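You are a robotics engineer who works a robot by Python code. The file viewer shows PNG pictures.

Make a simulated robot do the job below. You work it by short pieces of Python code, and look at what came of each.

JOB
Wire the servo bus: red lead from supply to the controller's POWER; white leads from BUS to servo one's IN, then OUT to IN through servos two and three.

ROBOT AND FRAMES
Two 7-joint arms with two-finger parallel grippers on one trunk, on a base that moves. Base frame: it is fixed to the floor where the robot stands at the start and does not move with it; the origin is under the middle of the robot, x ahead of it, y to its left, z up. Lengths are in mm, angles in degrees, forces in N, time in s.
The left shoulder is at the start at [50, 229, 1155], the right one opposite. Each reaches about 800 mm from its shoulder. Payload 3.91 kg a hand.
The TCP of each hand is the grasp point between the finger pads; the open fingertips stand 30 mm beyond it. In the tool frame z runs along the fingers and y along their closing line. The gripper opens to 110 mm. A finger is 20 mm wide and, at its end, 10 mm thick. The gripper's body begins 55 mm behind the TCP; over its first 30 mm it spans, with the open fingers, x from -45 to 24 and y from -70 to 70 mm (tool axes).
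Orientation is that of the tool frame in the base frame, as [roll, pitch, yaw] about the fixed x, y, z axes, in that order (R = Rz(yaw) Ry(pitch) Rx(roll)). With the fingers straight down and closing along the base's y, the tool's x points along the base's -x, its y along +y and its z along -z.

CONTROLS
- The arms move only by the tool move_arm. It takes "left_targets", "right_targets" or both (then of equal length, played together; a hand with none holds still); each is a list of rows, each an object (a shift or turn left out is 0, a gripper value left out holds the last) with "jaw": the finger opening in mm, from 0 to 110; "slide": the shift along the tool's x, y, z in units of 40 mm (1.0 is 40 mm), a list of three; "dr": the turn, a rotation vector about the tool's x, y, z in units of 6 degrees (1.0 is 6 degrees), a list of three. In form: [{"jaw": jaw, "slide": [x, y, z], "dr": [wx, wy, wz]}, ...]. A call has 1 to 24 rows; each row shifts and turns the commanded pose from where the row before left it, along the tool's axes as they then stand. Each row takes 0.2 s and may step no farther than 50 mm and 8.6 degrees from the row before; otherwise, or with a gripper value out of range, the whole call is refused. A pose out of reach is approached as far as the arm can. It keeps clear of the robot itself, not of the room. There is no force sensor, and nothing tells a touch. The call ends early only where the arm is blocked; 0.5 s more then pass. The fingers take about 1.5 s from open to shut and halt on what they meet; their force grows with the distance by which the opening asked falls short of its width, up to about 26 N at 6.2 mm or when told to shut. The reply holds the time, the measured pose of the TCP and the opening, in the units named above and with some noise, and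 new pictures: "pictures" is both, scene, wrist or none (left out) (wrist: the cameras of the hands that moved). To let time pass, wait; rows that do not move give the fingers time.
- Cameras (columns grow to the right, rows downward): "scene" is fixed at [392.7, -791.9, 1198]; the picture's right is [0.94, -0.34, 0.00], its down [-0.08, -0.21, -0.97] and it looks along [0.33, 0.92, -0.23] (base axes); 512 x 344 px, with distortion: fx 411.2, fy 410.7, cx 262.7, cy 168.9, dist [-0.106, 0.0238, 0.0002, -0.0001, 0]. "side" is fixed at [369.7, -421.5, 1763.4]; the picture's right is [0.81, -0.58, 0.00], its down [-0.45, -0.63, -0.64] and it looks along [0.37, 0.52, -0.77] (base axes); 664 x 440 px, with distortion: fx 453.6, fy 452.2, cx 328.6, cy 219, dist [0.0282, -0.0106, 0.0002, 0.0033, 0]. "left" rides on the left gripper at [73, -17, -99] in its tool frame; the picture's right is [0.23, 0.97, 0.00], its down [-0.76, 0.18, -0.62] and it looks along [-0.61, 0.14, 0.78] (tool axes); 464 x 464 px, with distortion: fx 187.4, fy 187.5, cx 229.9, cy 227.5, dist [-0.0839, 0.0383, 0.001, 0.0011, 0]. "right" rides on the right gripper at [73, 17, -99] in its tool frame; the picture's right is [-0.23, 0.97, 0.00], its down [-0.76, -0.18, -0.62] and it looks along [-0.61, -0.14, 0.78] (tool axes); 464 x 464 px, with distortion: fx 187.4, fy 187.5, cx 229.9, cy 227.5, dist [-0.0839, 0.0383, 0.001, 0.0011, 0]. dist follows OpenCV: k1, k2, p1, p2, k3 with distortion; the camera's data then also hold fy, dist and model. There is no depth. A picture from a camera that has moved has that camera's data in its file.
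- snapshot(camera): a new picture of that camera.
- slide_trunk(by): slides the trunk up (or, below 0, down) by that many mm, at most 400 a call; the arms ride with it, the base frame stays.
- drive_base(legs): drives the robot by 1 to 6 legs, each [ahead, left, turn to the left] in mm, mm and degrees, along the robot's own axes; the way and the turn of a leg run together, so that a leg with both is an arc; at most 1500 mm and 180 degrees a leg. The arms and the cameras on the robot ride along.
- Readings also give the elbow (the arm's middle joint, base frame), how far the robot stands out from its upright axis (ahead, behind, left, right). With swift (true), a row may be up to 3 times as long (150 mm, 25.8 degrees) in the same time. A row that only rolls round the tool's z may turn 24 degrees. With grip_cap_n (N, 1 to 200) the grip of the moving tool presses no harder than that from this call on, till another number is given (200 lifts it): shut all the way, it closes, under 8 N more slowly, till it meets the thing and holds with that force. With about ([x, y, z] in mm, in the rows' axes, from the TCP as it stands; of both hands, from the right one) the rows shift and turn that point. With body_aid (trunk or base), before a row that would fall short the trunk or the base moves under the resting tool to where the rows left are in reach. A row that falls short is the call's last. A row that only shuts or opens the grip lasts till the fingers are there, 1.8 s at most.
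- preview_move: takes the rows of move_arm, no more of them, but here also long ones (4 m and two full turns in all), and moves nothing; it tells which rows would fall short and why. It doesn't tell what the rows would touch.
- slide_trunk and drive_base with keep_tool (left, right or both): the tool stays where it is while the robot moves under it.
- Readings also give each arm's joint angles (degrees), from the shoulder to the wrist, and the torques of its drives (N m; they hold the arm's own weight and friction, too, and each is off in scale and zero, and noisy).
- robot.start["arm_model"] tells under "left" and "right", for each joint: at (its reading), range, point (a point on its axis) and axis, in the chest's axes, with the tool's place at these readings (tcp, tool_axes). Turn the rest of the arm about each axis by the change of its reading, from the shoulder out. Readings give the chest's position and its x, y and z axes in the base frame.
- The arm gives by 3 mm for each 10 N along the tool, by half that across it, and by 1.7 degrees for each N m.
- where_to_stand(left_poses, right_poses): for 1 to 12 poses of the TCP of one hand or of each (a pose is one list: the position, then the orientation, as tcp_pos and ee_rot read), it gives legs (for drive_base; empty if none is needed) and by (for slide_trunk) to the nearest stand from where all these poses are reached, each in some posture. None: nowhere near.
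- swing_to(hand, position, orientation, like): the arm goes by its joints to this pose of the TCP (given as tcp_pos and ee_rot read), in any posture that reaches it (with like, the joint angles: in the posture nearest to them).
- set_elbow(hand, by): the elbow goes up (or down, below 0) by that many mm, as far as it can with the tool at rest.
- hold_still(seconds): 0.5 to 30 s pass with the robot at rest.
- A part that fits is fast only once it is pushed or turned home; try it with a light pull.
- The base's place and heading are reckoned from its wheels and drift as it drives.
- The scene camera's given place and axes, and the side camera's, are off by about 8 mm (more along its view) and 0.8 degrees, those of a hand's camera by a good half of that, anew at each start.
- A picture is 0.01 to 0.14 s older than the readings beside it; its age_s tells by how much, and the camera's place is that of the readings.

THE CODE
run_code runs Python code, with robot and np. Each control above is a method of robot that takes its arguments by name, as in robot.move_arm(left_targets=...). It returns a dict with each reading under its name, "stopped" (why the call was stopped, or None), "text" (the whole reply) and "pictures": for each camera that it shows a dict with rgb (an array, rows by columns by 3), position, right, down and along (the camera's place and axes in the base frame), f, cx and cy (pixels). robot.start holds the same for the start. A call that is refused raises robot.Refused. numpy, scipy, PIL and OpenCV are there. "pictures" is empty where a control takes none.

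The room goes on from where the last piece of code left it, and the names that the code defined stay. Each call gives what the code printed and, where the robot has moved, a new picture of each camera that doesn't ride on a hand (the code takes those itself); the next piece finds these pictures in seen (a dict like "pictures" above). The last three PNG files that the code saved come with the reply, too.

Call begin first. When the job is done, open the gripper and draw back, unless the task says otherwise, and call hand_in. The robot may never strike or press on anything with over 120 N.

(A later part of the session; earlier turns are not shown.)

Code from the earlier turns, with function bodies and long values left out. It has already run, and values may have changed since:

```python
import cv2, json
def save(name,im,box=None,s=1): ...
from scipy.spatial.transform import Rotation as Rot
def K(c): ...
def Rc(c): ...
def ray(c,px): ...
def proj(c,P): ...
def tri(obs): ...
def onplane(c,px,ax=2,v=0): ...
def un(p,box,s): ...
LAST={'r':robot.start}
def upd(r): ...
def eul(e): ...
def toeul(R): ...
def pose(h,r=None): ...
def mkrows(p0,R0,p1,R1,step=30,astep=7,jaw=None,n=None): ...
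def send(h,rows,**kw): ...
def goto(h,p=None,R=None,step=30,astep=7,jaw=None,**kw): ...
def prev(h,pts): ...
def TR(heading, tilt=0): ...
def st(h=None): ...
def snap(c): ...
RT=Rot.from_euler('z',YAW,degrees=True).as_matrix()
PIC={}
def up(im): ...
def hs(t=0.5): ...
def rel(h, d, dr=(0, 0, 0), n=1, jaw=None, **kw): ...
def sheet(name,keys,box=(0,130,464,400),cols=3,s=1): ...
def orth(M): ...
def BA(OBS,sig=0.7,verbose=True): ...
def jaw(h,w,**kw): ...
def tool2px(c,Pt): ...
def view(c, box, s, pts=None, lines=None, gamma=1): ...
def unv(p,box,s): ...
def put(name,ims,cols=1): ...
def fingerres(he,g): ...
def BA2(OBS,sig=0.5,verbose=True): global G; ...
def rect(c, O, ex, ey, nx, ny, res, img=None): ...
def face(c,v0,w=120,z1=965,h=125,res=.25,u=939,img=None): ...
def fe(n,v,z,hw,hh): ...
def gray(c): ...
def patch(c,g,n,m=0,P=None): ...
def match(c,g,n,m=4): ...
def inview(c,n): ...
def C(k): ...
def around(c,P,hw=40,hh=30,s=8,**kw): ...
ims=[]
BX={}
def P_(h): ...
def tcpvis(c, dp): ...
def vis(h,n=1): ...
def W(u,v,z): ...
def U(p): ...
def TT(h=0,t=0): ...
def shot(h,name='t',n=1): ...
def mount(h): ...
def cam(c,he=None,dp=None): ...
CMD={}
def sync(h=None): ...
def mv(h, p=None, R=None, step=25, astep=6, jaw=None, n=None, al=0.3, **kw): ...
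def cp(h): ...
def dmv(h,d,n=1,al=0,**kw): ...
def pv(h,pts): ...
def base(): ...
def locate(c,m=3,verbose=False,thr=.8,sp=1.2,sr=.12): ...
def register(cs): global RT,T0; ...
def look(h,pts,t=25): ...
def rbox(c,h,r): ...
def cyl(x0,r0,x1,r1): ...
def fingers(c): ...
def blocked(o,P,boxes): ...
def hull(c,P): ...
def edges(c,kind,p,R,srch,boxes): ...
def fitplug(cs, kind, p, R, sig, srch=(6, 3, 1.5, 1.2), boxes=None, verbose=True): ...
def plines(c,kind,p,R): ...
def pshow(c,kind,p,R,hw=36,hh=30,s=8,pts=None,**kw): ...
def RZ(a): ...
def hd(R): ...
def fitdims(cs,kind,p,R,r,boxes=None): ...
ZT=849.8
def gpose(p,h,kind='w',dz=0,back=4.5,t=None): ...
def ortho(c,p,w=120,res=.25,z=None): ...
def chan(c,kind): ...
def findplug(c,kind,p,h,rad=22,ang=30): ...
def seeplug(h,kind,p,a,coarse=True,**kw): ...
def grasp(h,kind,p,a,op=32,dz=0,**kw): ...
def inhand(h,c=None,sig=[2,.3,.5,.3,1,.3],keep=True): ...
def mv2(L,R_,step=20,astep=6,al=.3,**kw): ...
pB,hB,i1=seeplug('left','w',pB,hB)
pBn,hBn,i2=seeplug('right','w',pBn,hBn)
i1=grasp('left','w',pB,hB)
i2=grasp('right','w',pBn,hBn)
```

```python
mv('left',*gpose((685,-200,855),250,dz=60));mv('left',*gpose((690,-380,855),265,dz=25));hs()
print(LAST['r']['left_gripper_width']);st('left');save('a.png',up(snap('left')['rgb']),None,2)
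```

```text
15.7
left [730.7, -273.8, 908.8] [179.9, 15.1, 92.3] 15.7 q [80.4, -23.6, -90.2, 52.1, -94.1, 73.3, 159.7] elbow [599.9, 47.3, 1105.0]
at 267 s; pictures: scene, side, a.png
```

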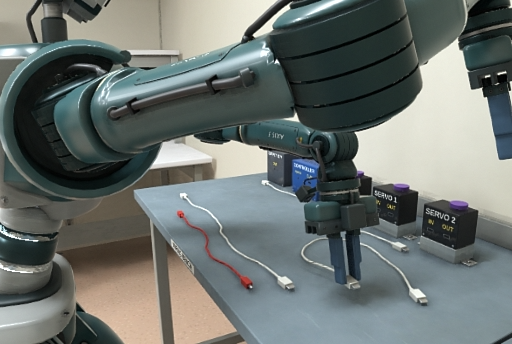

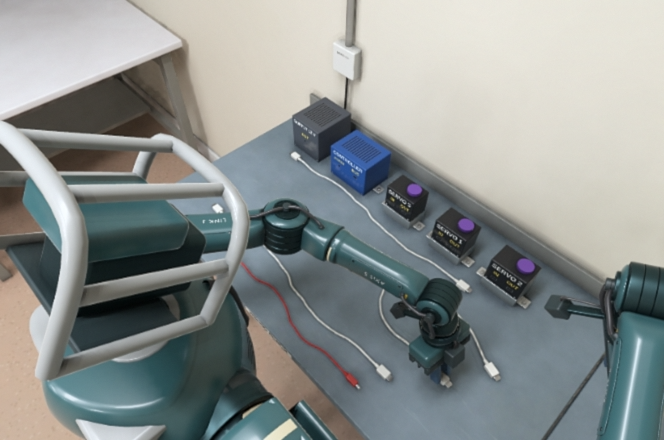

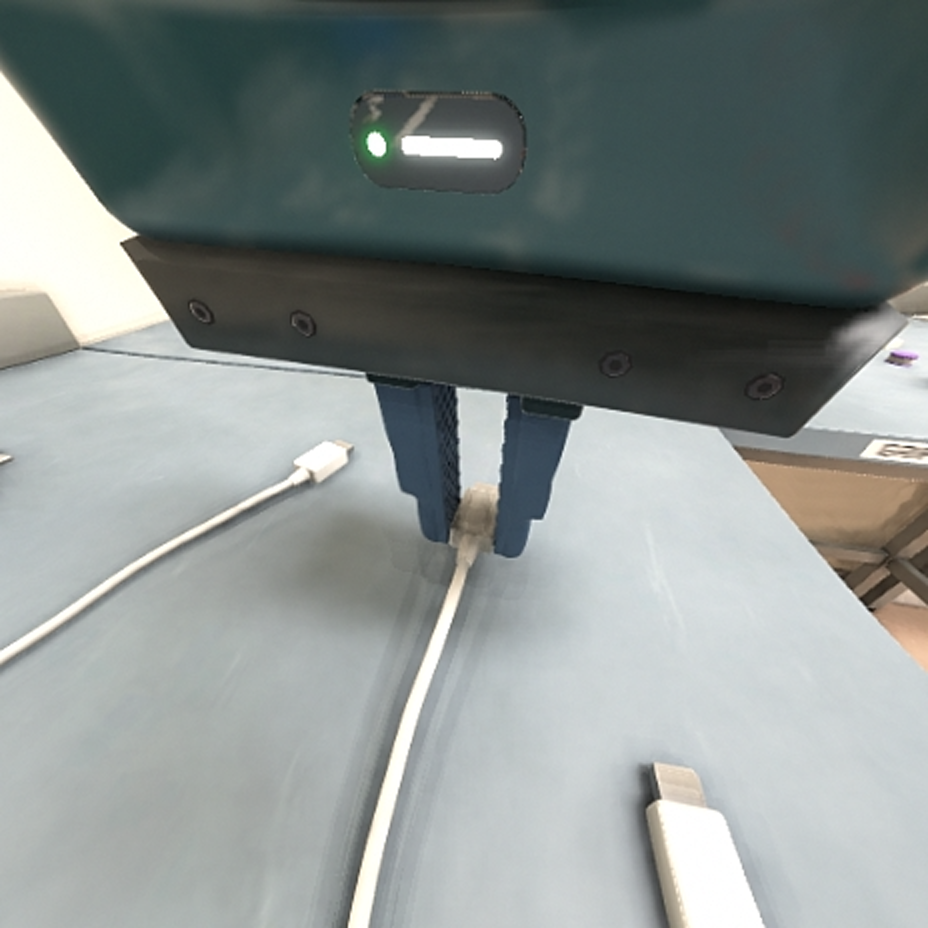

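```python
mv('left',*gpose((690,-380,855),262,dz=1.5),step=6,al=0);jaw('left',30);hs(1.5)
i1=up(snap('left')['rgb']);put('a.png',[cv2.resize(i1,None,fx=2,fy=2)]);save('b.png',snap('scene')['rgb'],(160,140,512,344),4)
```

```text
at 269 s; pictures: scene, side, a.png, b.png
```

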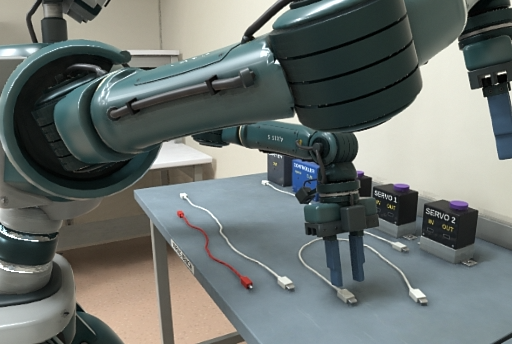

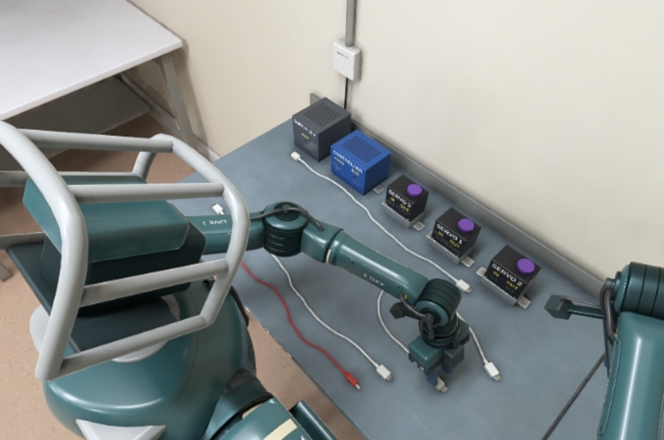

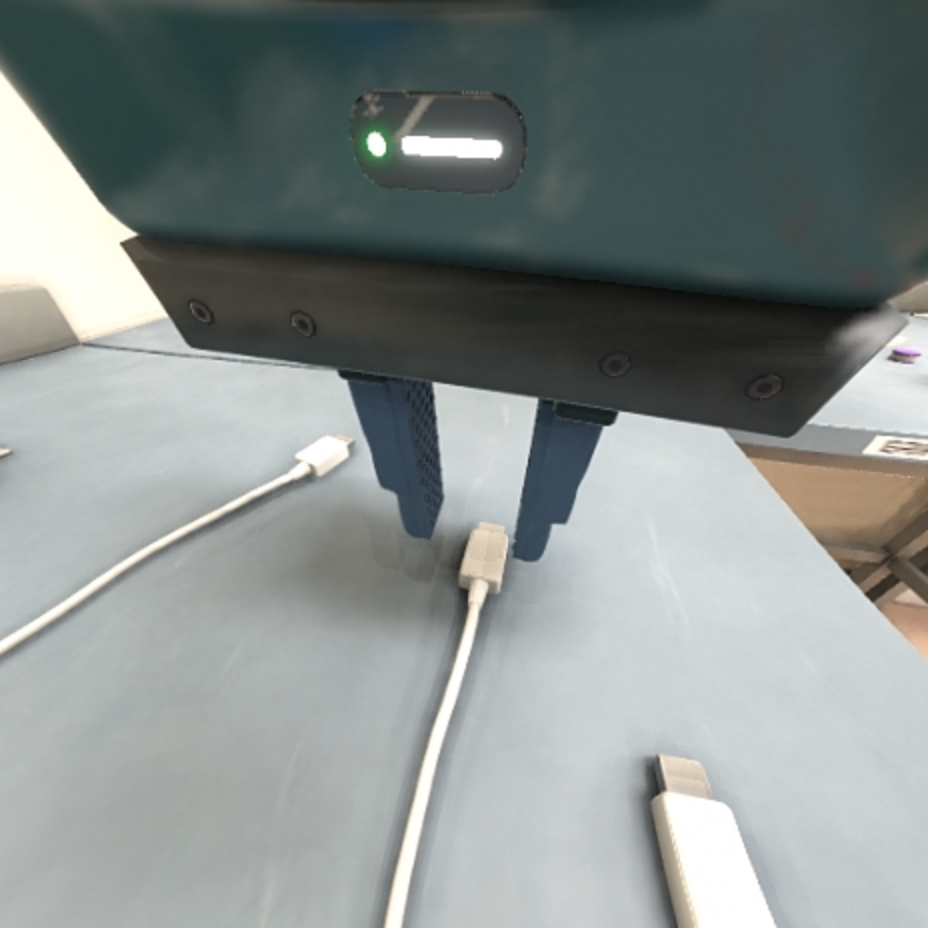

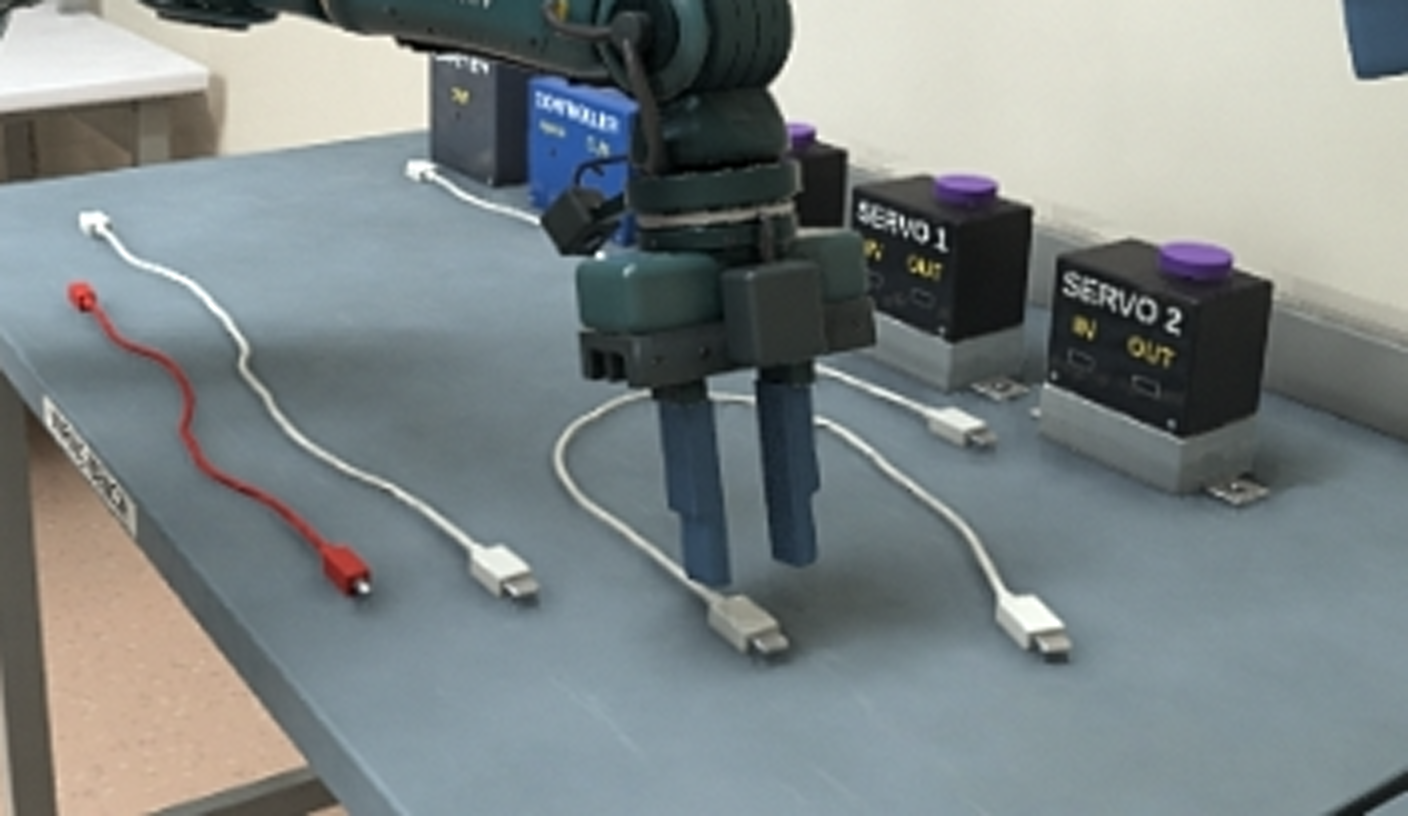

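```python
st('left');print(P_('left'),cp('left'));sync('left')
print(pv('left',[gpose((690,-380,855),262,dz=1.5)]))
class Short(Exception): pass
def mv(h,p=None,R=None,step=25,astep=6,jaw=None,n=None,al=0.3,tol=4.5,**kw):
    p0,R0=CMD[h];p1=p0 if p is None else W(*p);R1=R0 if R is None else R
    r=send(h,mkrows(p0,R0,p1,R1,step,astep,jaw,n),**kw)
    pm,Rm=pose(h);e=np.linalg.norm(pm-p1);rv=Rot.from_matrix(R1.T@Rm).as_rotvec()
    extra=[l for l in r['text'].split('\n') if l.split(':')[0] not in r and l.strip()]
    if extra: print('REPLY:',extra)
    if e>tol or np.degrees(np.linalg.norm(rv))>2.5 or r.get('stopped'):
        if e>max(8,tol) or np.degrees(np.linalg.norm(rv))>3 or extra or r.get('stopped'):
            sync(h);raise Short(f'{h} off by {RT.T@(pm-p1)} {np.degrees(rv)}')
        print('mv off by',RT.T@(pm-p1))
    CMD[h]=(p1+al*(pm-p1),R1@Rot.from_rotvec(al*rv).as_matrix());return r
mv('left',(690,-300,960),TT(255,15));mv('left',(700,-100,1000),TT(190,15));mv('left',(730,100,1000),TT(100,15));mv('left',(760,230,1000),TT(0,25))
st('left')
```

```text
left [732.4, -272.5, 904.7] [-180.0, 15.1, 92.3] 30.0 q [78.8, -23.4, -88.4, 52.1, -96.6, 74.3, 159.5] elbow [597.5, 44.1, 1101.1]
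[ 690.39 -368.07  904.7 ] [ 691.27 -370.96  884.17]
left hand would fall short: row 1 (row 1: joint 2 at its end (1 is at the shoulder); short by 17.0 mm and 2.0 degrees; no clear posture reaches the last pose from here; it does with the base 100.0 mm ahead and 0.0 to the left; it does with the tool turned by [0.0, -14.0, 4.0] degrees about the base axes; with body_aid the robot looks for a place from which the rows are in reach)
left [721.2, 328.1, 1001.5] [179.9, 25.1, -172.3] 30.0 q [98.9, 74.2, -97.5, 113.0, -103.7, 70.7, -138.6] elbow [374.5, 456.4, 1172.0]
at 281 s; pictures: scene, side
```

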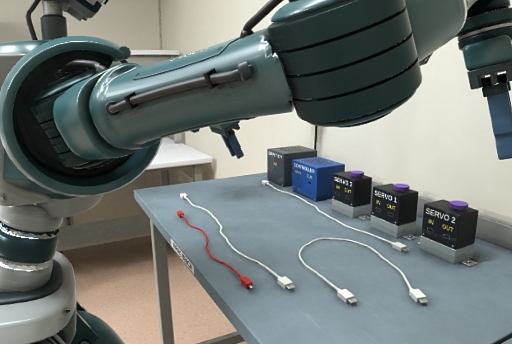

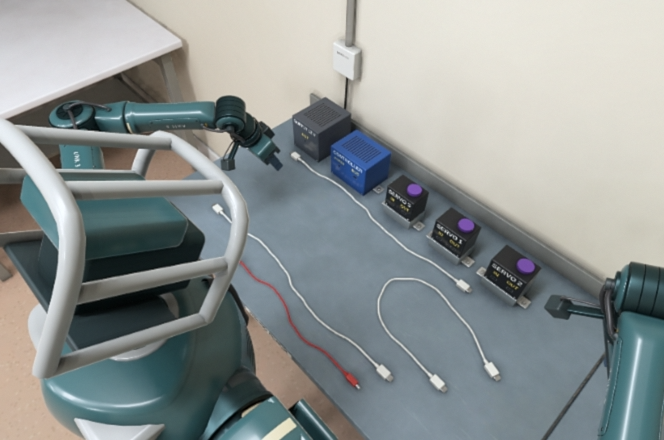

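```python
def top(c,u0,u1,v0,v1,res=1.,z=None,grid=50):
    im=rect(c,(u1,v1,ZT+3 if z is None else z),(0,-1,0),(-1,0,0),int((v1-v0)/res),int((u1-u0)/res),res).copy()
    for u in range(int(np.ceil(u0/grid))*grid,int(u1)+1,grid):
        y=int((u1-u)/res);cv2.putText(im,str(u),(2,y+4),0,.45,(255,255,0),1)
        for v in range(int(np.ceil(v0/grid))*grid,int(v1)+1,grid):
            cv2.drawMarker(im,(int((v1-v)/res),y),(255,0,255),0,6,1)
    for v in range(int(np.ceil(v0/grid))*grid,int(v1)+1,grid): cv2.putText(im,str(v),(int((v1-v)/res)-14,im.shape[0]-4),0,.45,(255,255,0),1)
    return im
mv('left',(840,260,980),TT(0,15),jaw=110);hs();cl=cam(shot('left','t',2))
mv('right',(800,-400,1050),TT(-20,15),jaw=110);mv('right',(850,-200,1000),TT(0,15));hs();cr=cam(shot('right','t',2))
put('a.png',[top(cl,720,980,40,440,.4),top(cr,720,980,-420,-20,.4)])
p,R=fitplug([C(k) for k in ['L0','L4','L5','L9','L2']],'w',(906,313,855),RZ(90),[4,4,1,1,1,8]);pCf,hCf=p,hd(R);print(p,hd(R))
p,R=fitplug([C(k) for k in ['R0','R5','R7','R8','R3']],'w',(906,-277,855),RZ(-90),[4,4,1,1,1,8]);pCn,hCn=p,hd(R);print(p,hd(R))
```

```text
fit [ 1.36 -0.06 -0.28  0.44  0.63 -0.5  -0.08 -0.03 -0.02 -0.04 -0.02] [75, 84, 67, 93, 65] rms 0.16
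[906.06 314.36 854.72] 89.49879372574884
fit [ 3.84 -1.38  0.37 -0.28 -0.44 -0.29 -0.07 -0.04 -0.11 -0.02 -0.04] [80, 71, 77, 78, 81] rms 0.14
[ 904.62 -280.84  855.37] -90.28963986992889
at 287 s; pictures: scene, side, a.png
```

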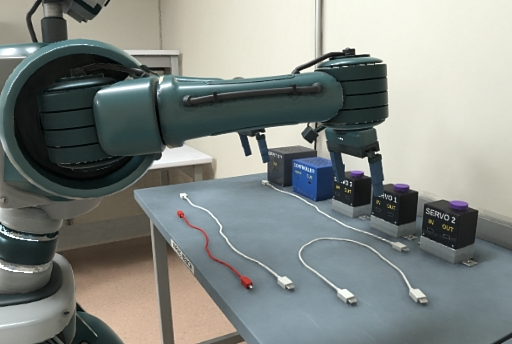

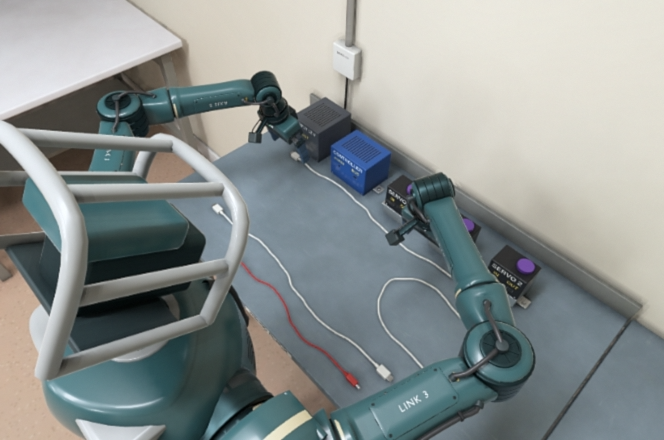

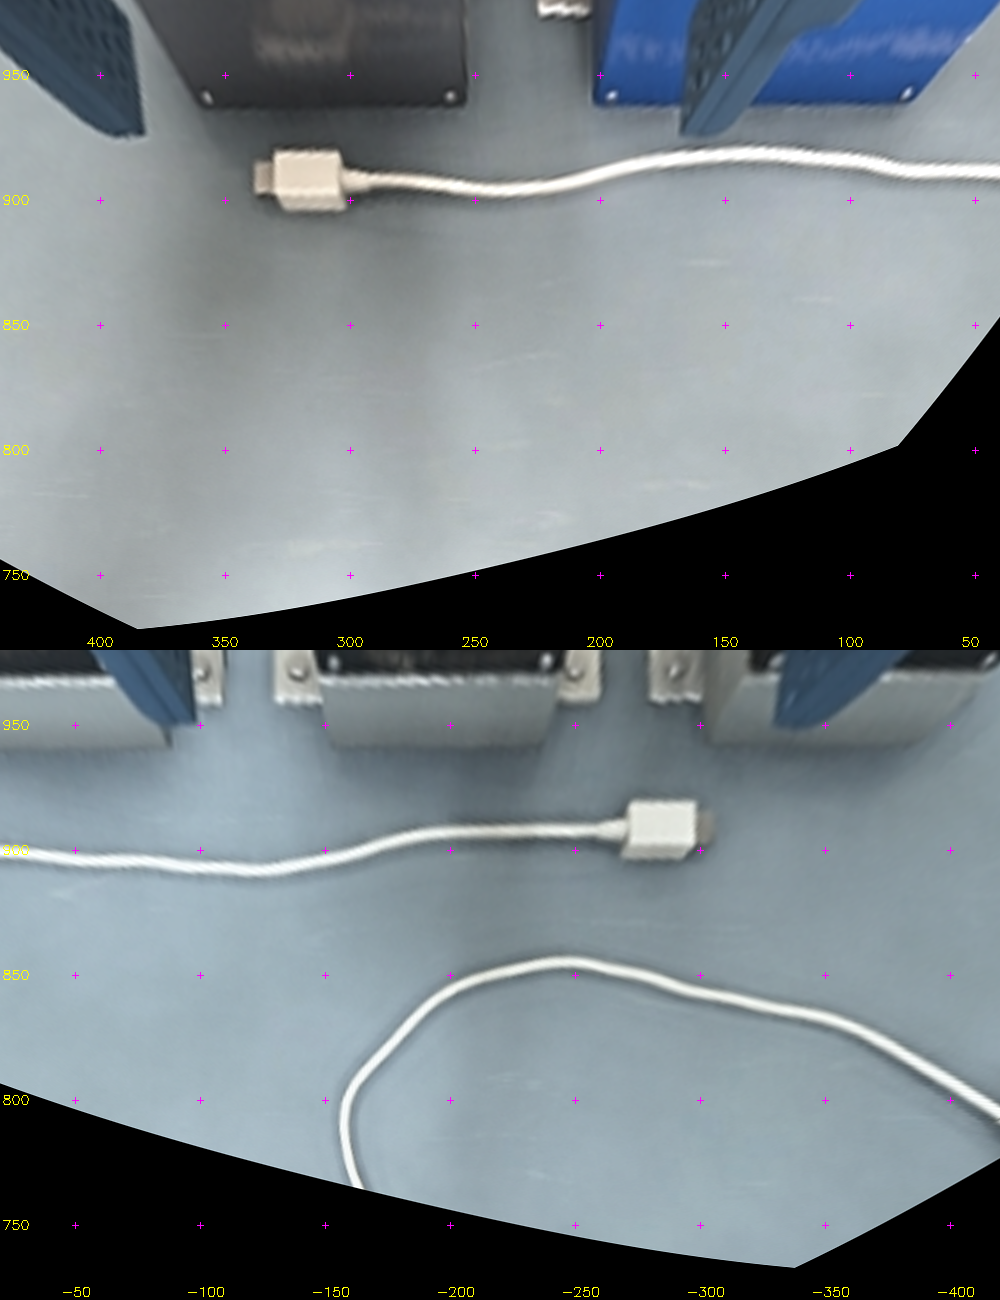

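```python
def tippose(u,v,zc,t,h=0):
    a=np.radians(t);return np.array([u,v,zc+30*np.cos(a)+10*np.sin(a)])-RZ(h)@[30*np.sin(a)-10*np.cos(a),0,0],TT(h,t)
mv('right',(760,-330,1040),TT(0,15))
jaw('left',0)
print(pv('left',[tippose(913,232,900,25),tippose(913,232,850.5,25),tippose(800,262,850.5,25)]))
mv('left',*tippose(890,232,900,25));mv('left',*tippose(913,232,870,25),step=15);hs()
c=shot('left');dp,ob=locate(c,verbose=True);c=cam(c,None,dp);print('tip corner',c['pt']+c['Rt']@[10,0,30])
save('a.png',up(c['rgb']),None,2)
```

```text
every row is in reach
loc [-0.44 -0.18  0.66  0.09 -0.02  0.02] 9 rms 0.05
tip corner [913.42 233.04 869.44]
at 293 s; pictures: scene, side, a.png
```

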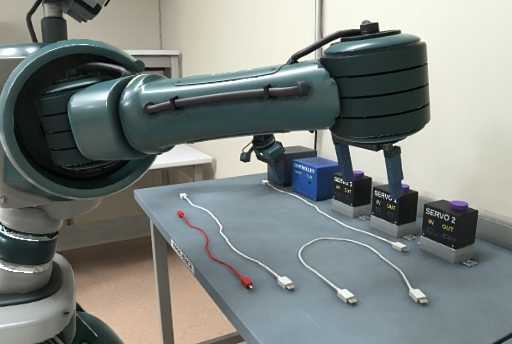

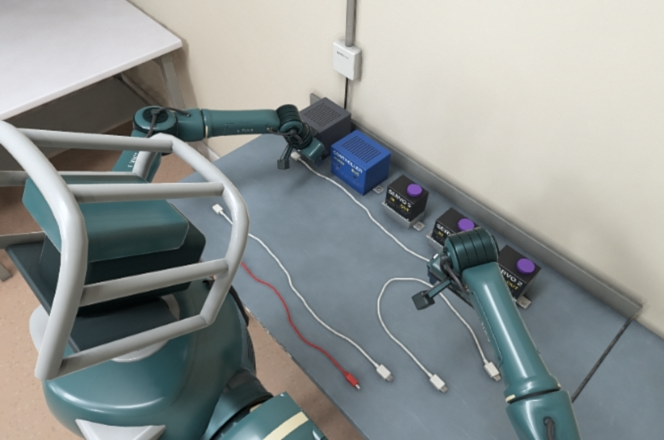

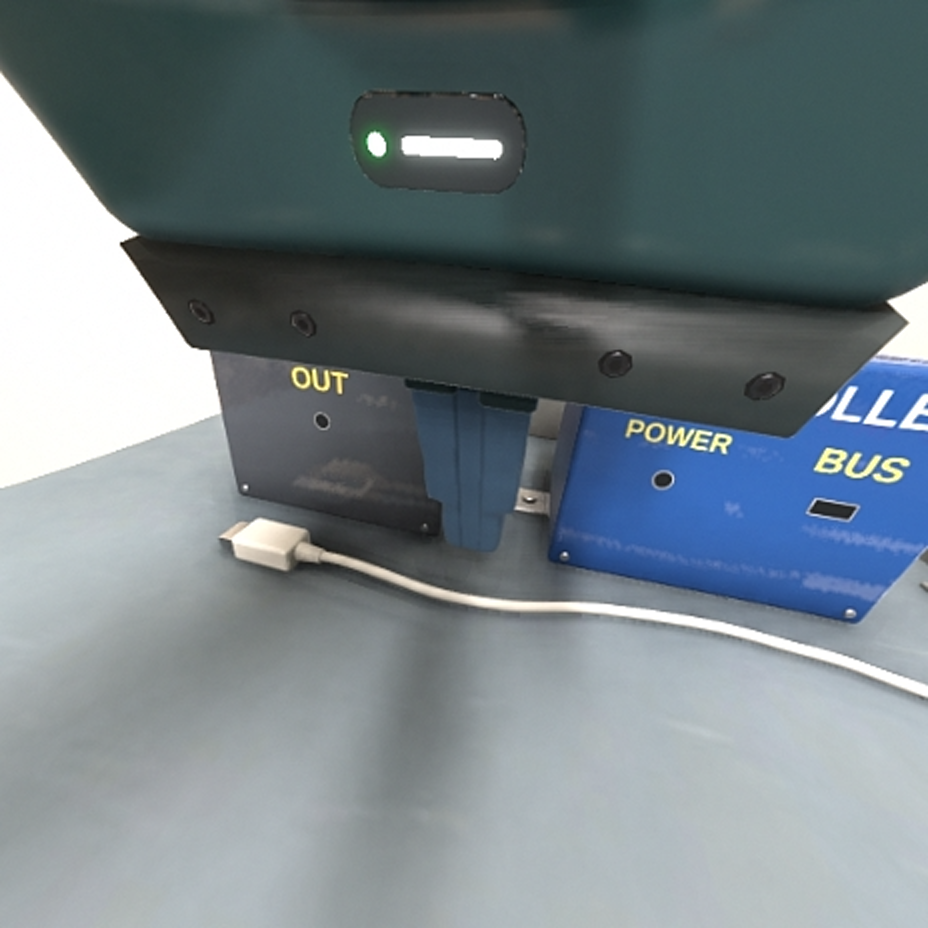

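```python
mv('left',*tippose(913,232,850.6,25),step=6,al=0);print(P_('left')-cp('left'))
mv('left',*tippose(865,250,850.6,25),step=8,al=0);print(P_('left')-cp('left'));i1=up(snap('left')['rgb'])
mv('left',*tippose(815,262,850.6,25),step=8,al=0);print(P_('left')-cp('left'));i2=up(snap('left')['rgb'])
put('a.png',[cv2.resize(i,None,fx=1.5,fy=1.5) for i in (i1,i2)],2)
```

```text
[ 0.27 -0.01 -0.82]
[ 2.28 -0.7   2.78]
[0.35 1.07 2.78]
at 299 s; pictures: scene, side, a.png
```

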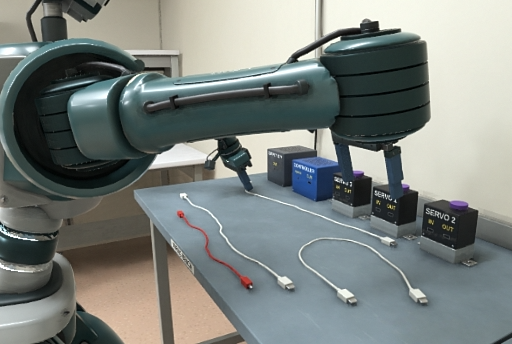

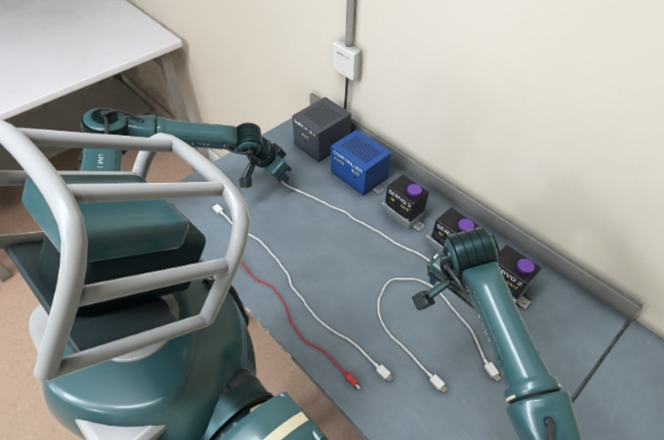

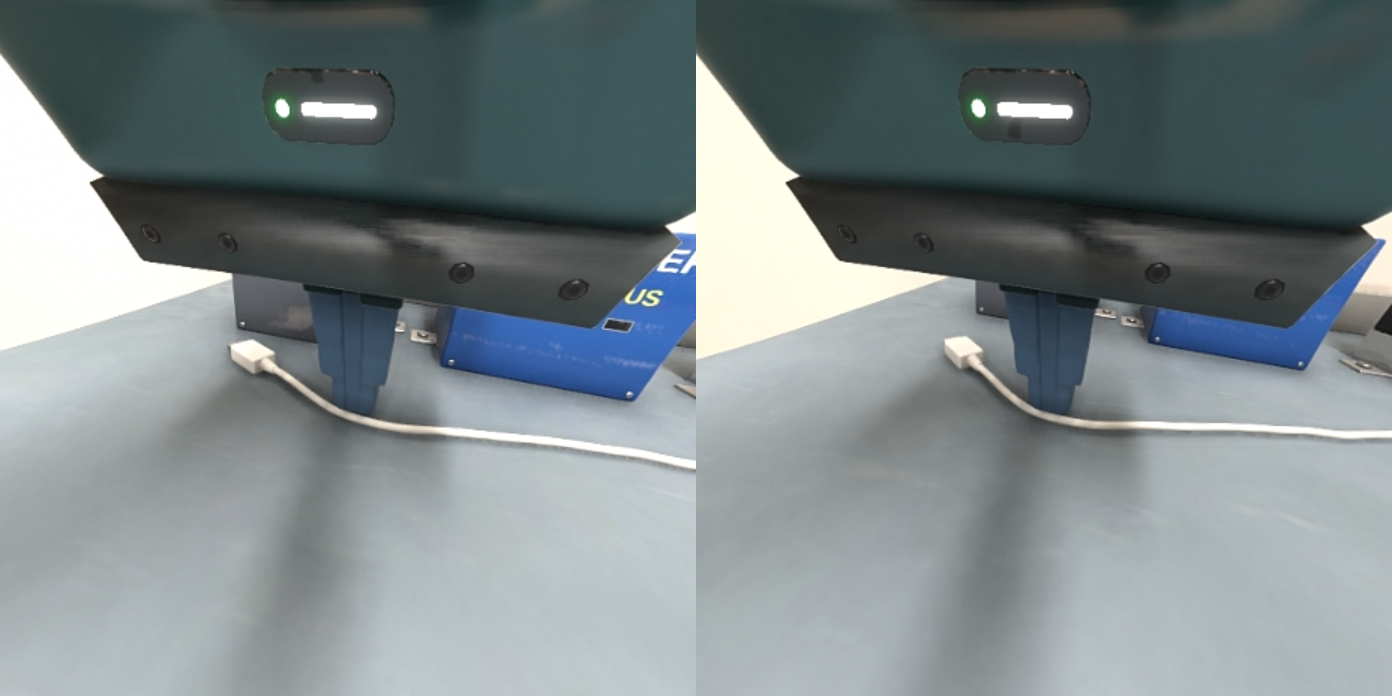

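```python
dmv('left',(6,0,10),n=2);mv('left',(830,280,980),TT(0,15),jaw=110);hs();cl=cam(shot('left','t',2))
mv('right',(830,-200,1000),TT(0,15));hs();cr=cam(shot('right','t',2))
put('a.png',[top(cl,720,980,40,440,.4),top(cr,720,980,-400,0,.4)])
```

```text
at 304 s; pictures: scene, side, a.png
```

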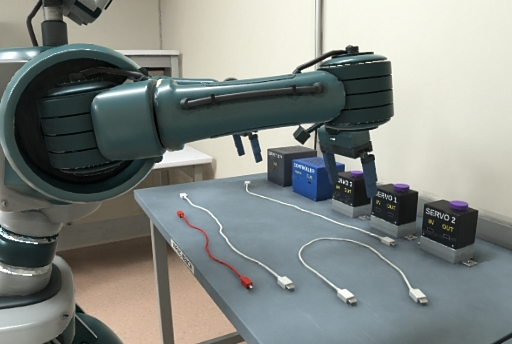

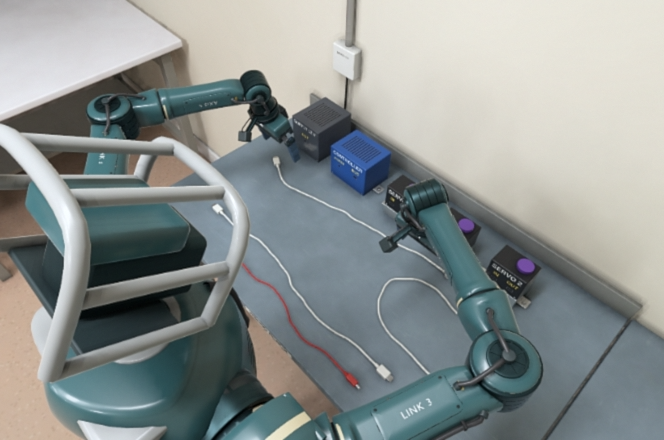

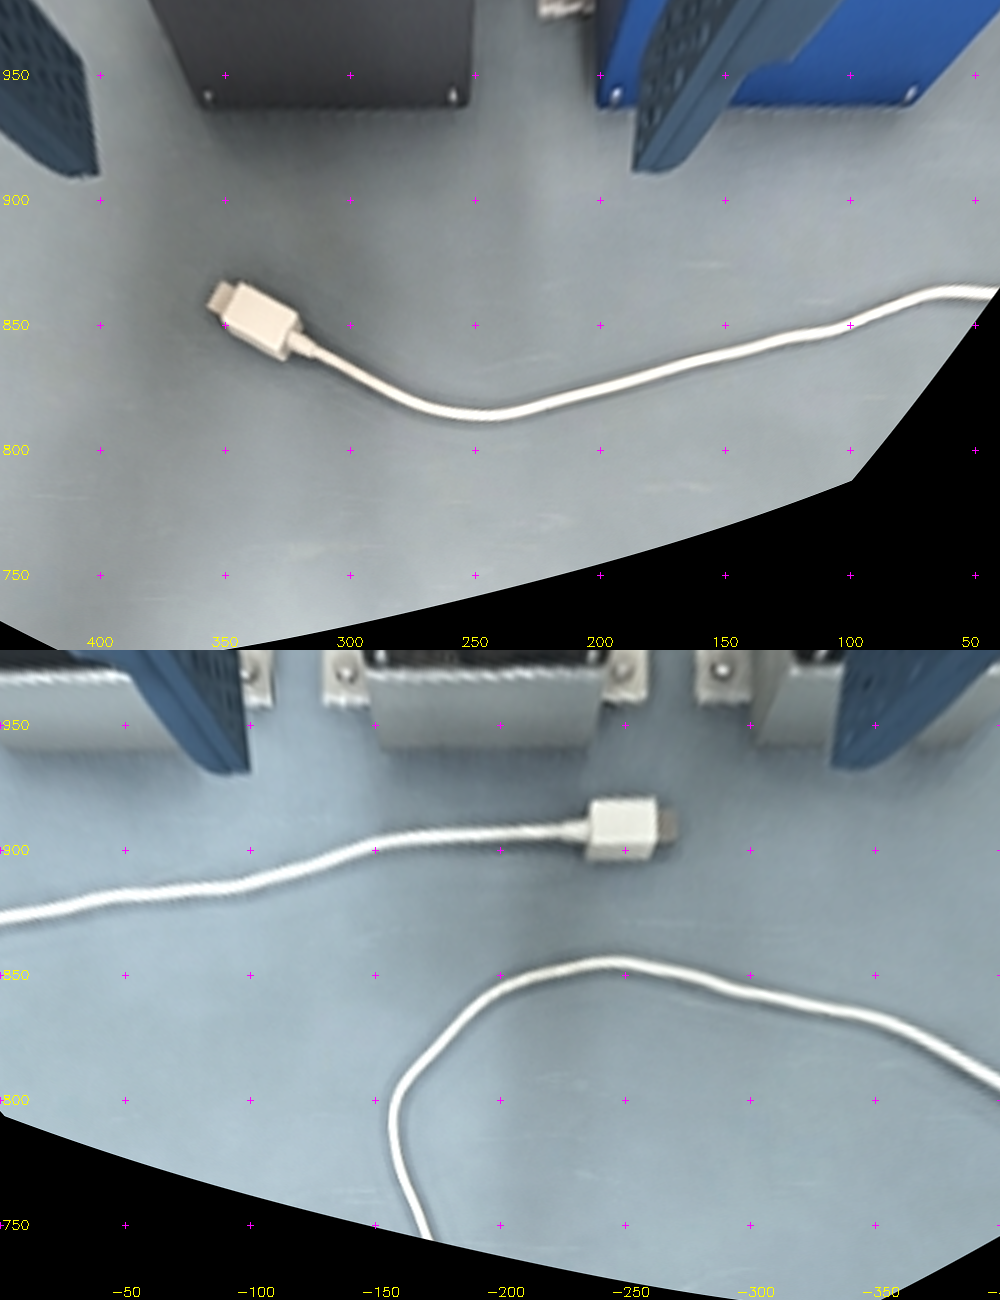

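```python
mv('left',(830,310,960),TT(45,15),jaw=44);mv('left',*gpose((850,334,855),62,dz=25))
pCf,hCf,i1=seeplug('left','w',(850,334,855),62)
i2=grasp('left','w',pCf,hCf);put('a.png',[i1,i2])
assert 14<LAST['r']['left_gripper_width']<18
mv('left',*gpose((835,334,855),70,dz=40));mv('left',*gpose((660,290,855),112,dz=90),step=15);mv('left',*gpose((600,425,855),114,dz=80),step=12)
mv('right',(800,-120,1010),TT(0,15));hs();cr=cam(shot('right','t',2));put('b.png',[top(cr,690,980,-300,100,.4)])
```

```text
coarse 0.85 [850.  334.5 855.1] 62
fit [-0.11 -0.34 -0.   -0.    0.   -0.9  -0.02] [88] rms 0.22
left plug [850.24 334.24 855.1 ] 61.1
left at grasp, off [-0.18  0.45  0.73]
width 16.1 off [-0.3   0.27  0.73]
fit [ 0.34  0.12  0.05 -0.03  0.22  0.03  0.03] [54] rms 0.24
left in hand [-1.03  0.12 28.92] plug angles [-0.01 -0.11 61.35]
at 320 s; pictures: scene, side, a.png, b.png
```

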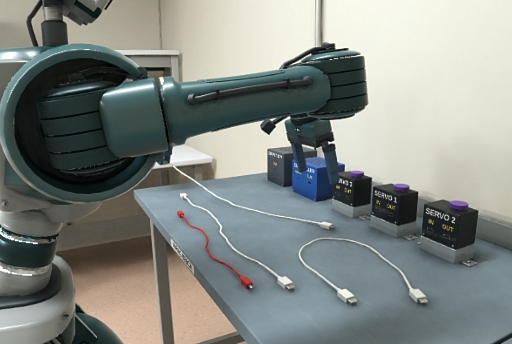

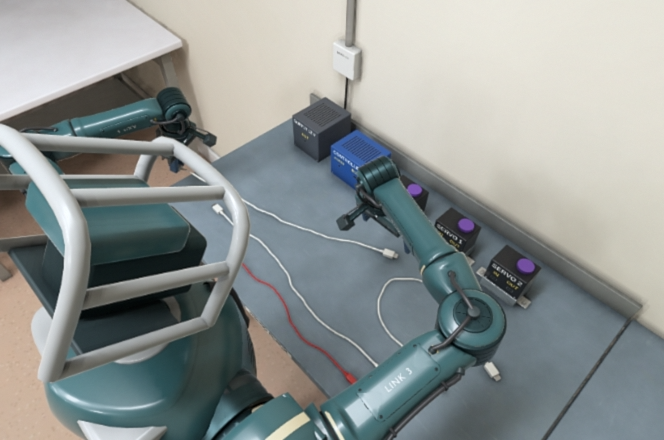

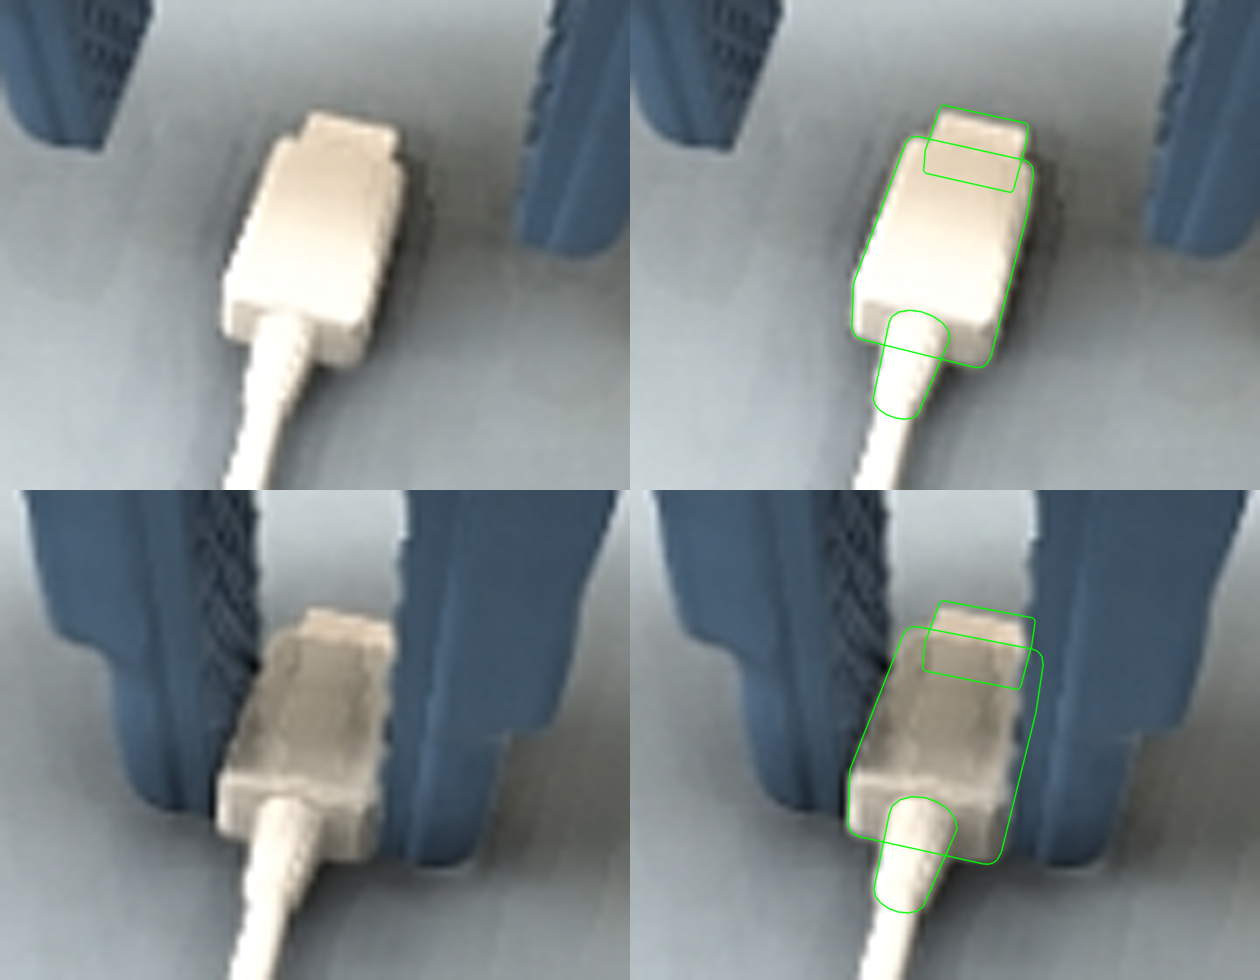

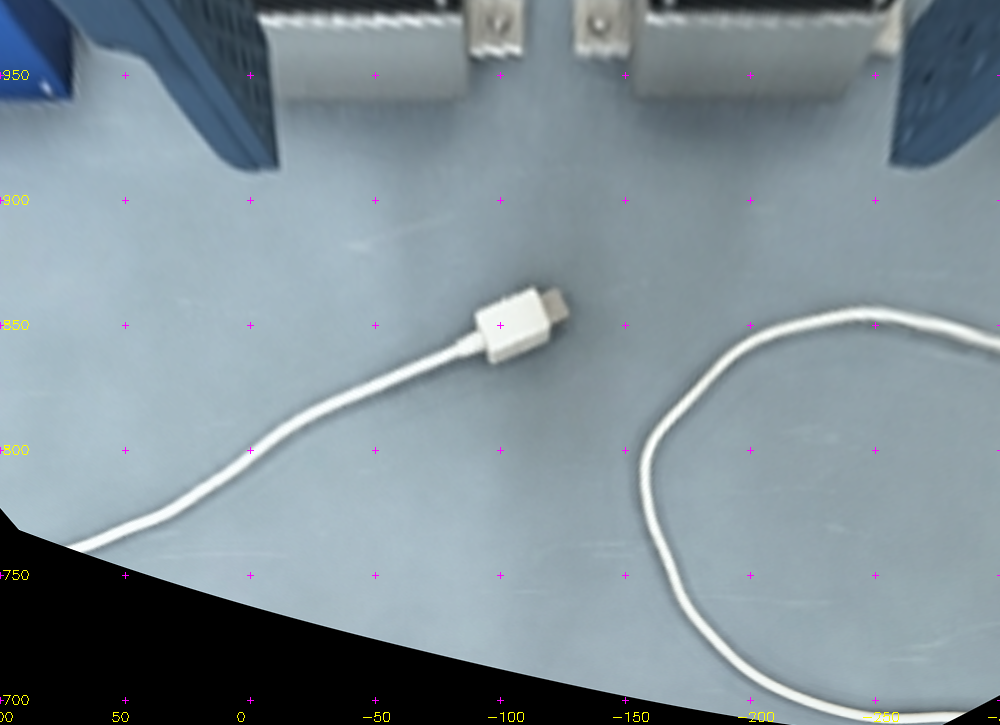

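```python
mv('left',*gpose((630,380,855),105,dz=60))
mv('right',(820,-100,960),TT(-40,15),jaw=44);mv('right',*gpose((848,-105,855),-66,dz=25))
pCn,hCn,i1=seeplug('right','w',(848,-105,855),-66)
i2=grasp('right','w',pCn,hCn);put('a.png',[i1,i2])
assert 14<LAST['r']['right_gripper_width']<18
mv('right',*gpose((848,-105,855),-60,dz=50))
print(pv('left',[gpose((750,290,855),65,dz=60),gpose((860,90,855),15,dz=50),gpose((860,90,855),15)]),pv('right',[gpose((860,-120,855),-12,dz=50),gpose((860,-120,855),-12)]))
mv2(gpose((760,280,855),62,dz=70),gpose((855,-115,855),-40,dz=60),step=15)
```

```text
coarse 0.80 [ 856.5 -118.   855.1] -54
fit [-0.19  0.61  0.    0.    0.    0.47  0.16] [79] rms 0.14
right plug [ 856.88 -117.49  855.1 ] -53.5
right at grasp, off [-0.29  0.9   0.73]
width 15.4 off [-0.39  0.91  0.83]
fit [ 1.61 -0.57  0.12 -0.03 -0.02  0.06 -0.  ] [24] rms 0.22
right in hand [-2.15 -0.57 28.88] plug angles [ -0.16   0.09 -53.44]
every row is in reach every row is in reach
at 333 s; pictures: scene, side, a.png
```

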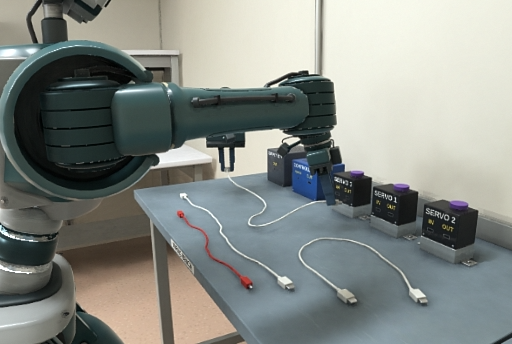

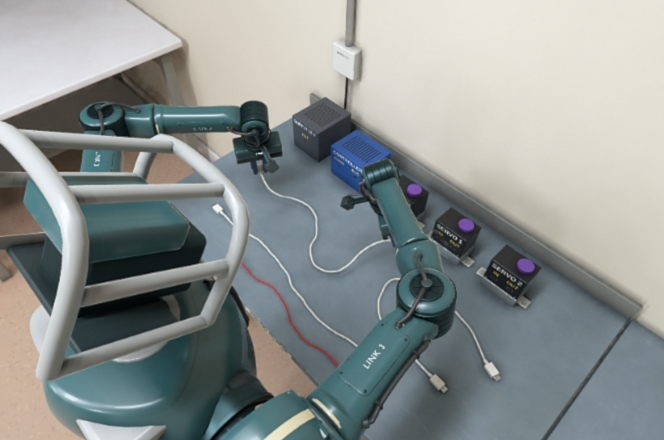

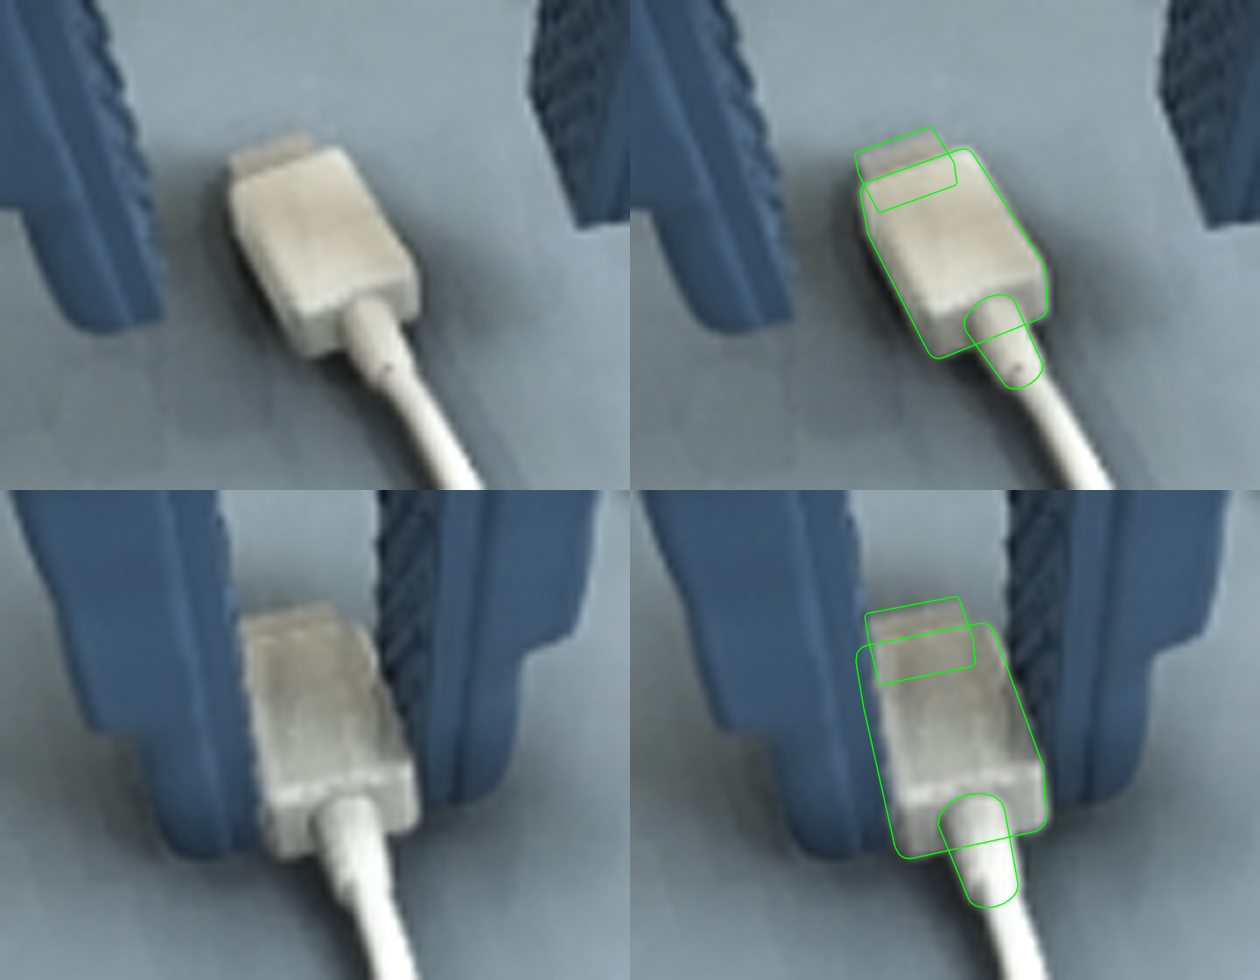

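```python
mv2(gpose((850,220,855),35,dz=80),gpose((860,-120,855),-25,dz=70),step=15)
mv2(gpose((865,92,855),12,dz=45),gpose((862,-120,855),-12,dz=45),step=15)
hs();st();put('b.png',[up(snap('left')['rgb']),up(snap('right')['rgb'])],2)
```

```text
left [835.6, 203.6, 929.1] [-179.8, 14.7, -160.1] 16.1 q [90.2, 37.6, -96.9, 83.7, -101.9, 75.5, -119.3] elbow [544.4, 358.3, 1146.4]
right [861.2, -2.8, 929.6] [180.0, 15.3, 175.5] 15.4 q [90.5, 5.0, -98.1, 65.7, -101.0, 78.5, -105.2] elbow [679.4, -266.5, 1145.9]
at 337 s; pictures: scene, side, b.png
```

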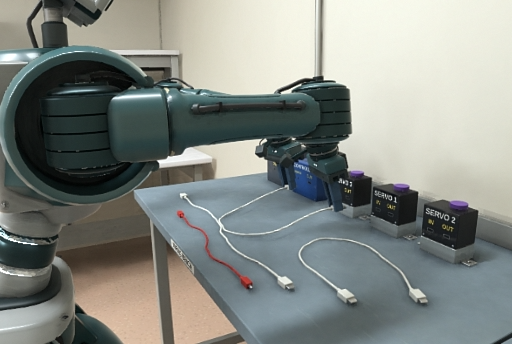

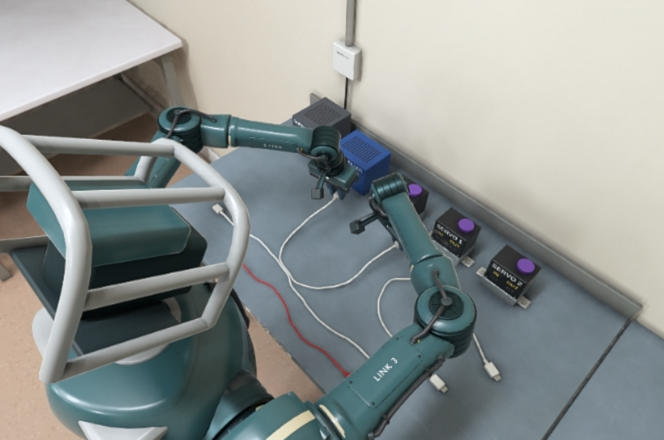

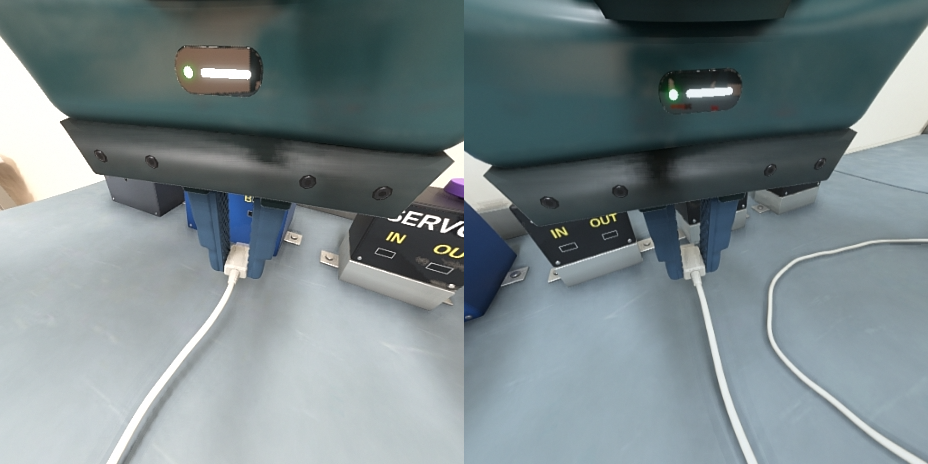

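```python
mv2(gpose((875,85,855),0,dz=12),gpose((875,-120,855),-12,dz=12),step=10)
mv2(gpose((875,85,855),0,dz=.8),gpose((875,-120,855),-12,dz=.8),step=6,al=0)
print(P_('left'),P_('right'))
assert P_('left')[2]<886.5 and P_('right')[2]<886.5
upd(robot.move_arm(left_targets=[{'jaw':34}],right_targets=[{'jaw':34}]));hs()
mv2((cp('left')+[-5,0,70],None),(cp('right')+[-5,0,70],None))
mv2(((700,200,1020),TT(30,15)),((680,-300,1020),TT(-40,15)))
```

```text
[865.85  86.14 883.2 ] [ 865.95 -118.62  883.8 ]
at 345 s; pictures: scene, side
```

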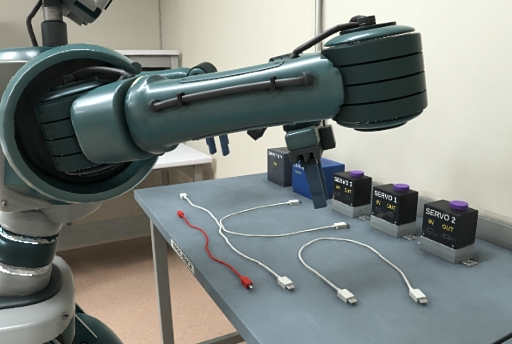

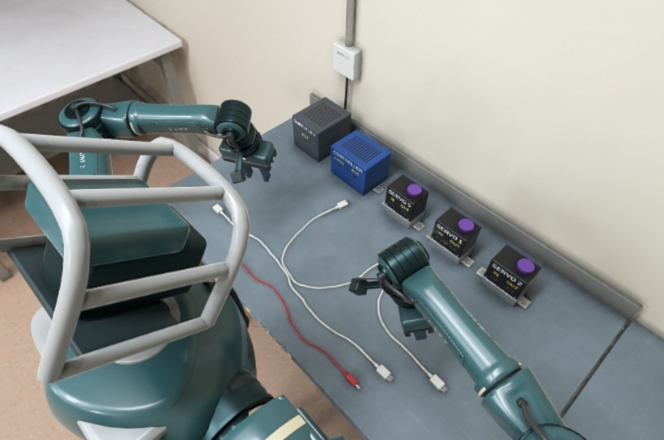

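```python
jaw('left',100)
pr=np.array([568,148,856.])
for i,(a,t,dz,off) in enumerate([(90,15,35,0),(130,15,30,20),(175,15,25,30),(175,35,22,60),(50,15,25,20)]):
    q,R=gpose(pr+RZ(a)@[off,0,0],a,dz=dz,t=t)
    tx=pv('left',[(q,R)])
    if 'every' not in tx: print(i,tx);continue
    mv('left',q,R);hs();shot('left',f'red{i}',2)
ims=[];BX={}
for k in [f'red{i}' for i in range(5) if f'red{i}' in PIC]:
    im,b=around(C(k),pr,45,32,7);ims.append(im);BX[k]=b
put('a.png',ims,2);print(BX)
```

```text
Traceback (most recent call last):
  File "code44", line 8, in <module>
    mv('left',q,R);hs();shot('left',f'red{i}',2)
    ~~^^^^^^^^^^^^
  File "code35", line 13, in mv
    sync(h);raise Short(f'{h} off by {RT.T@(pm-p1)} {np.degrees(rv)}')
            ^^^^^^^^^^^^^^^^^^^^^^^^^^^^^^^^^^^^^^^^^^^^^^^^^^^^^^^^^^
Short: left off by [0.51 2.01 0.63] [-1.26 -0.09 -2.81]
at 361 s; pictures: scene, side
```

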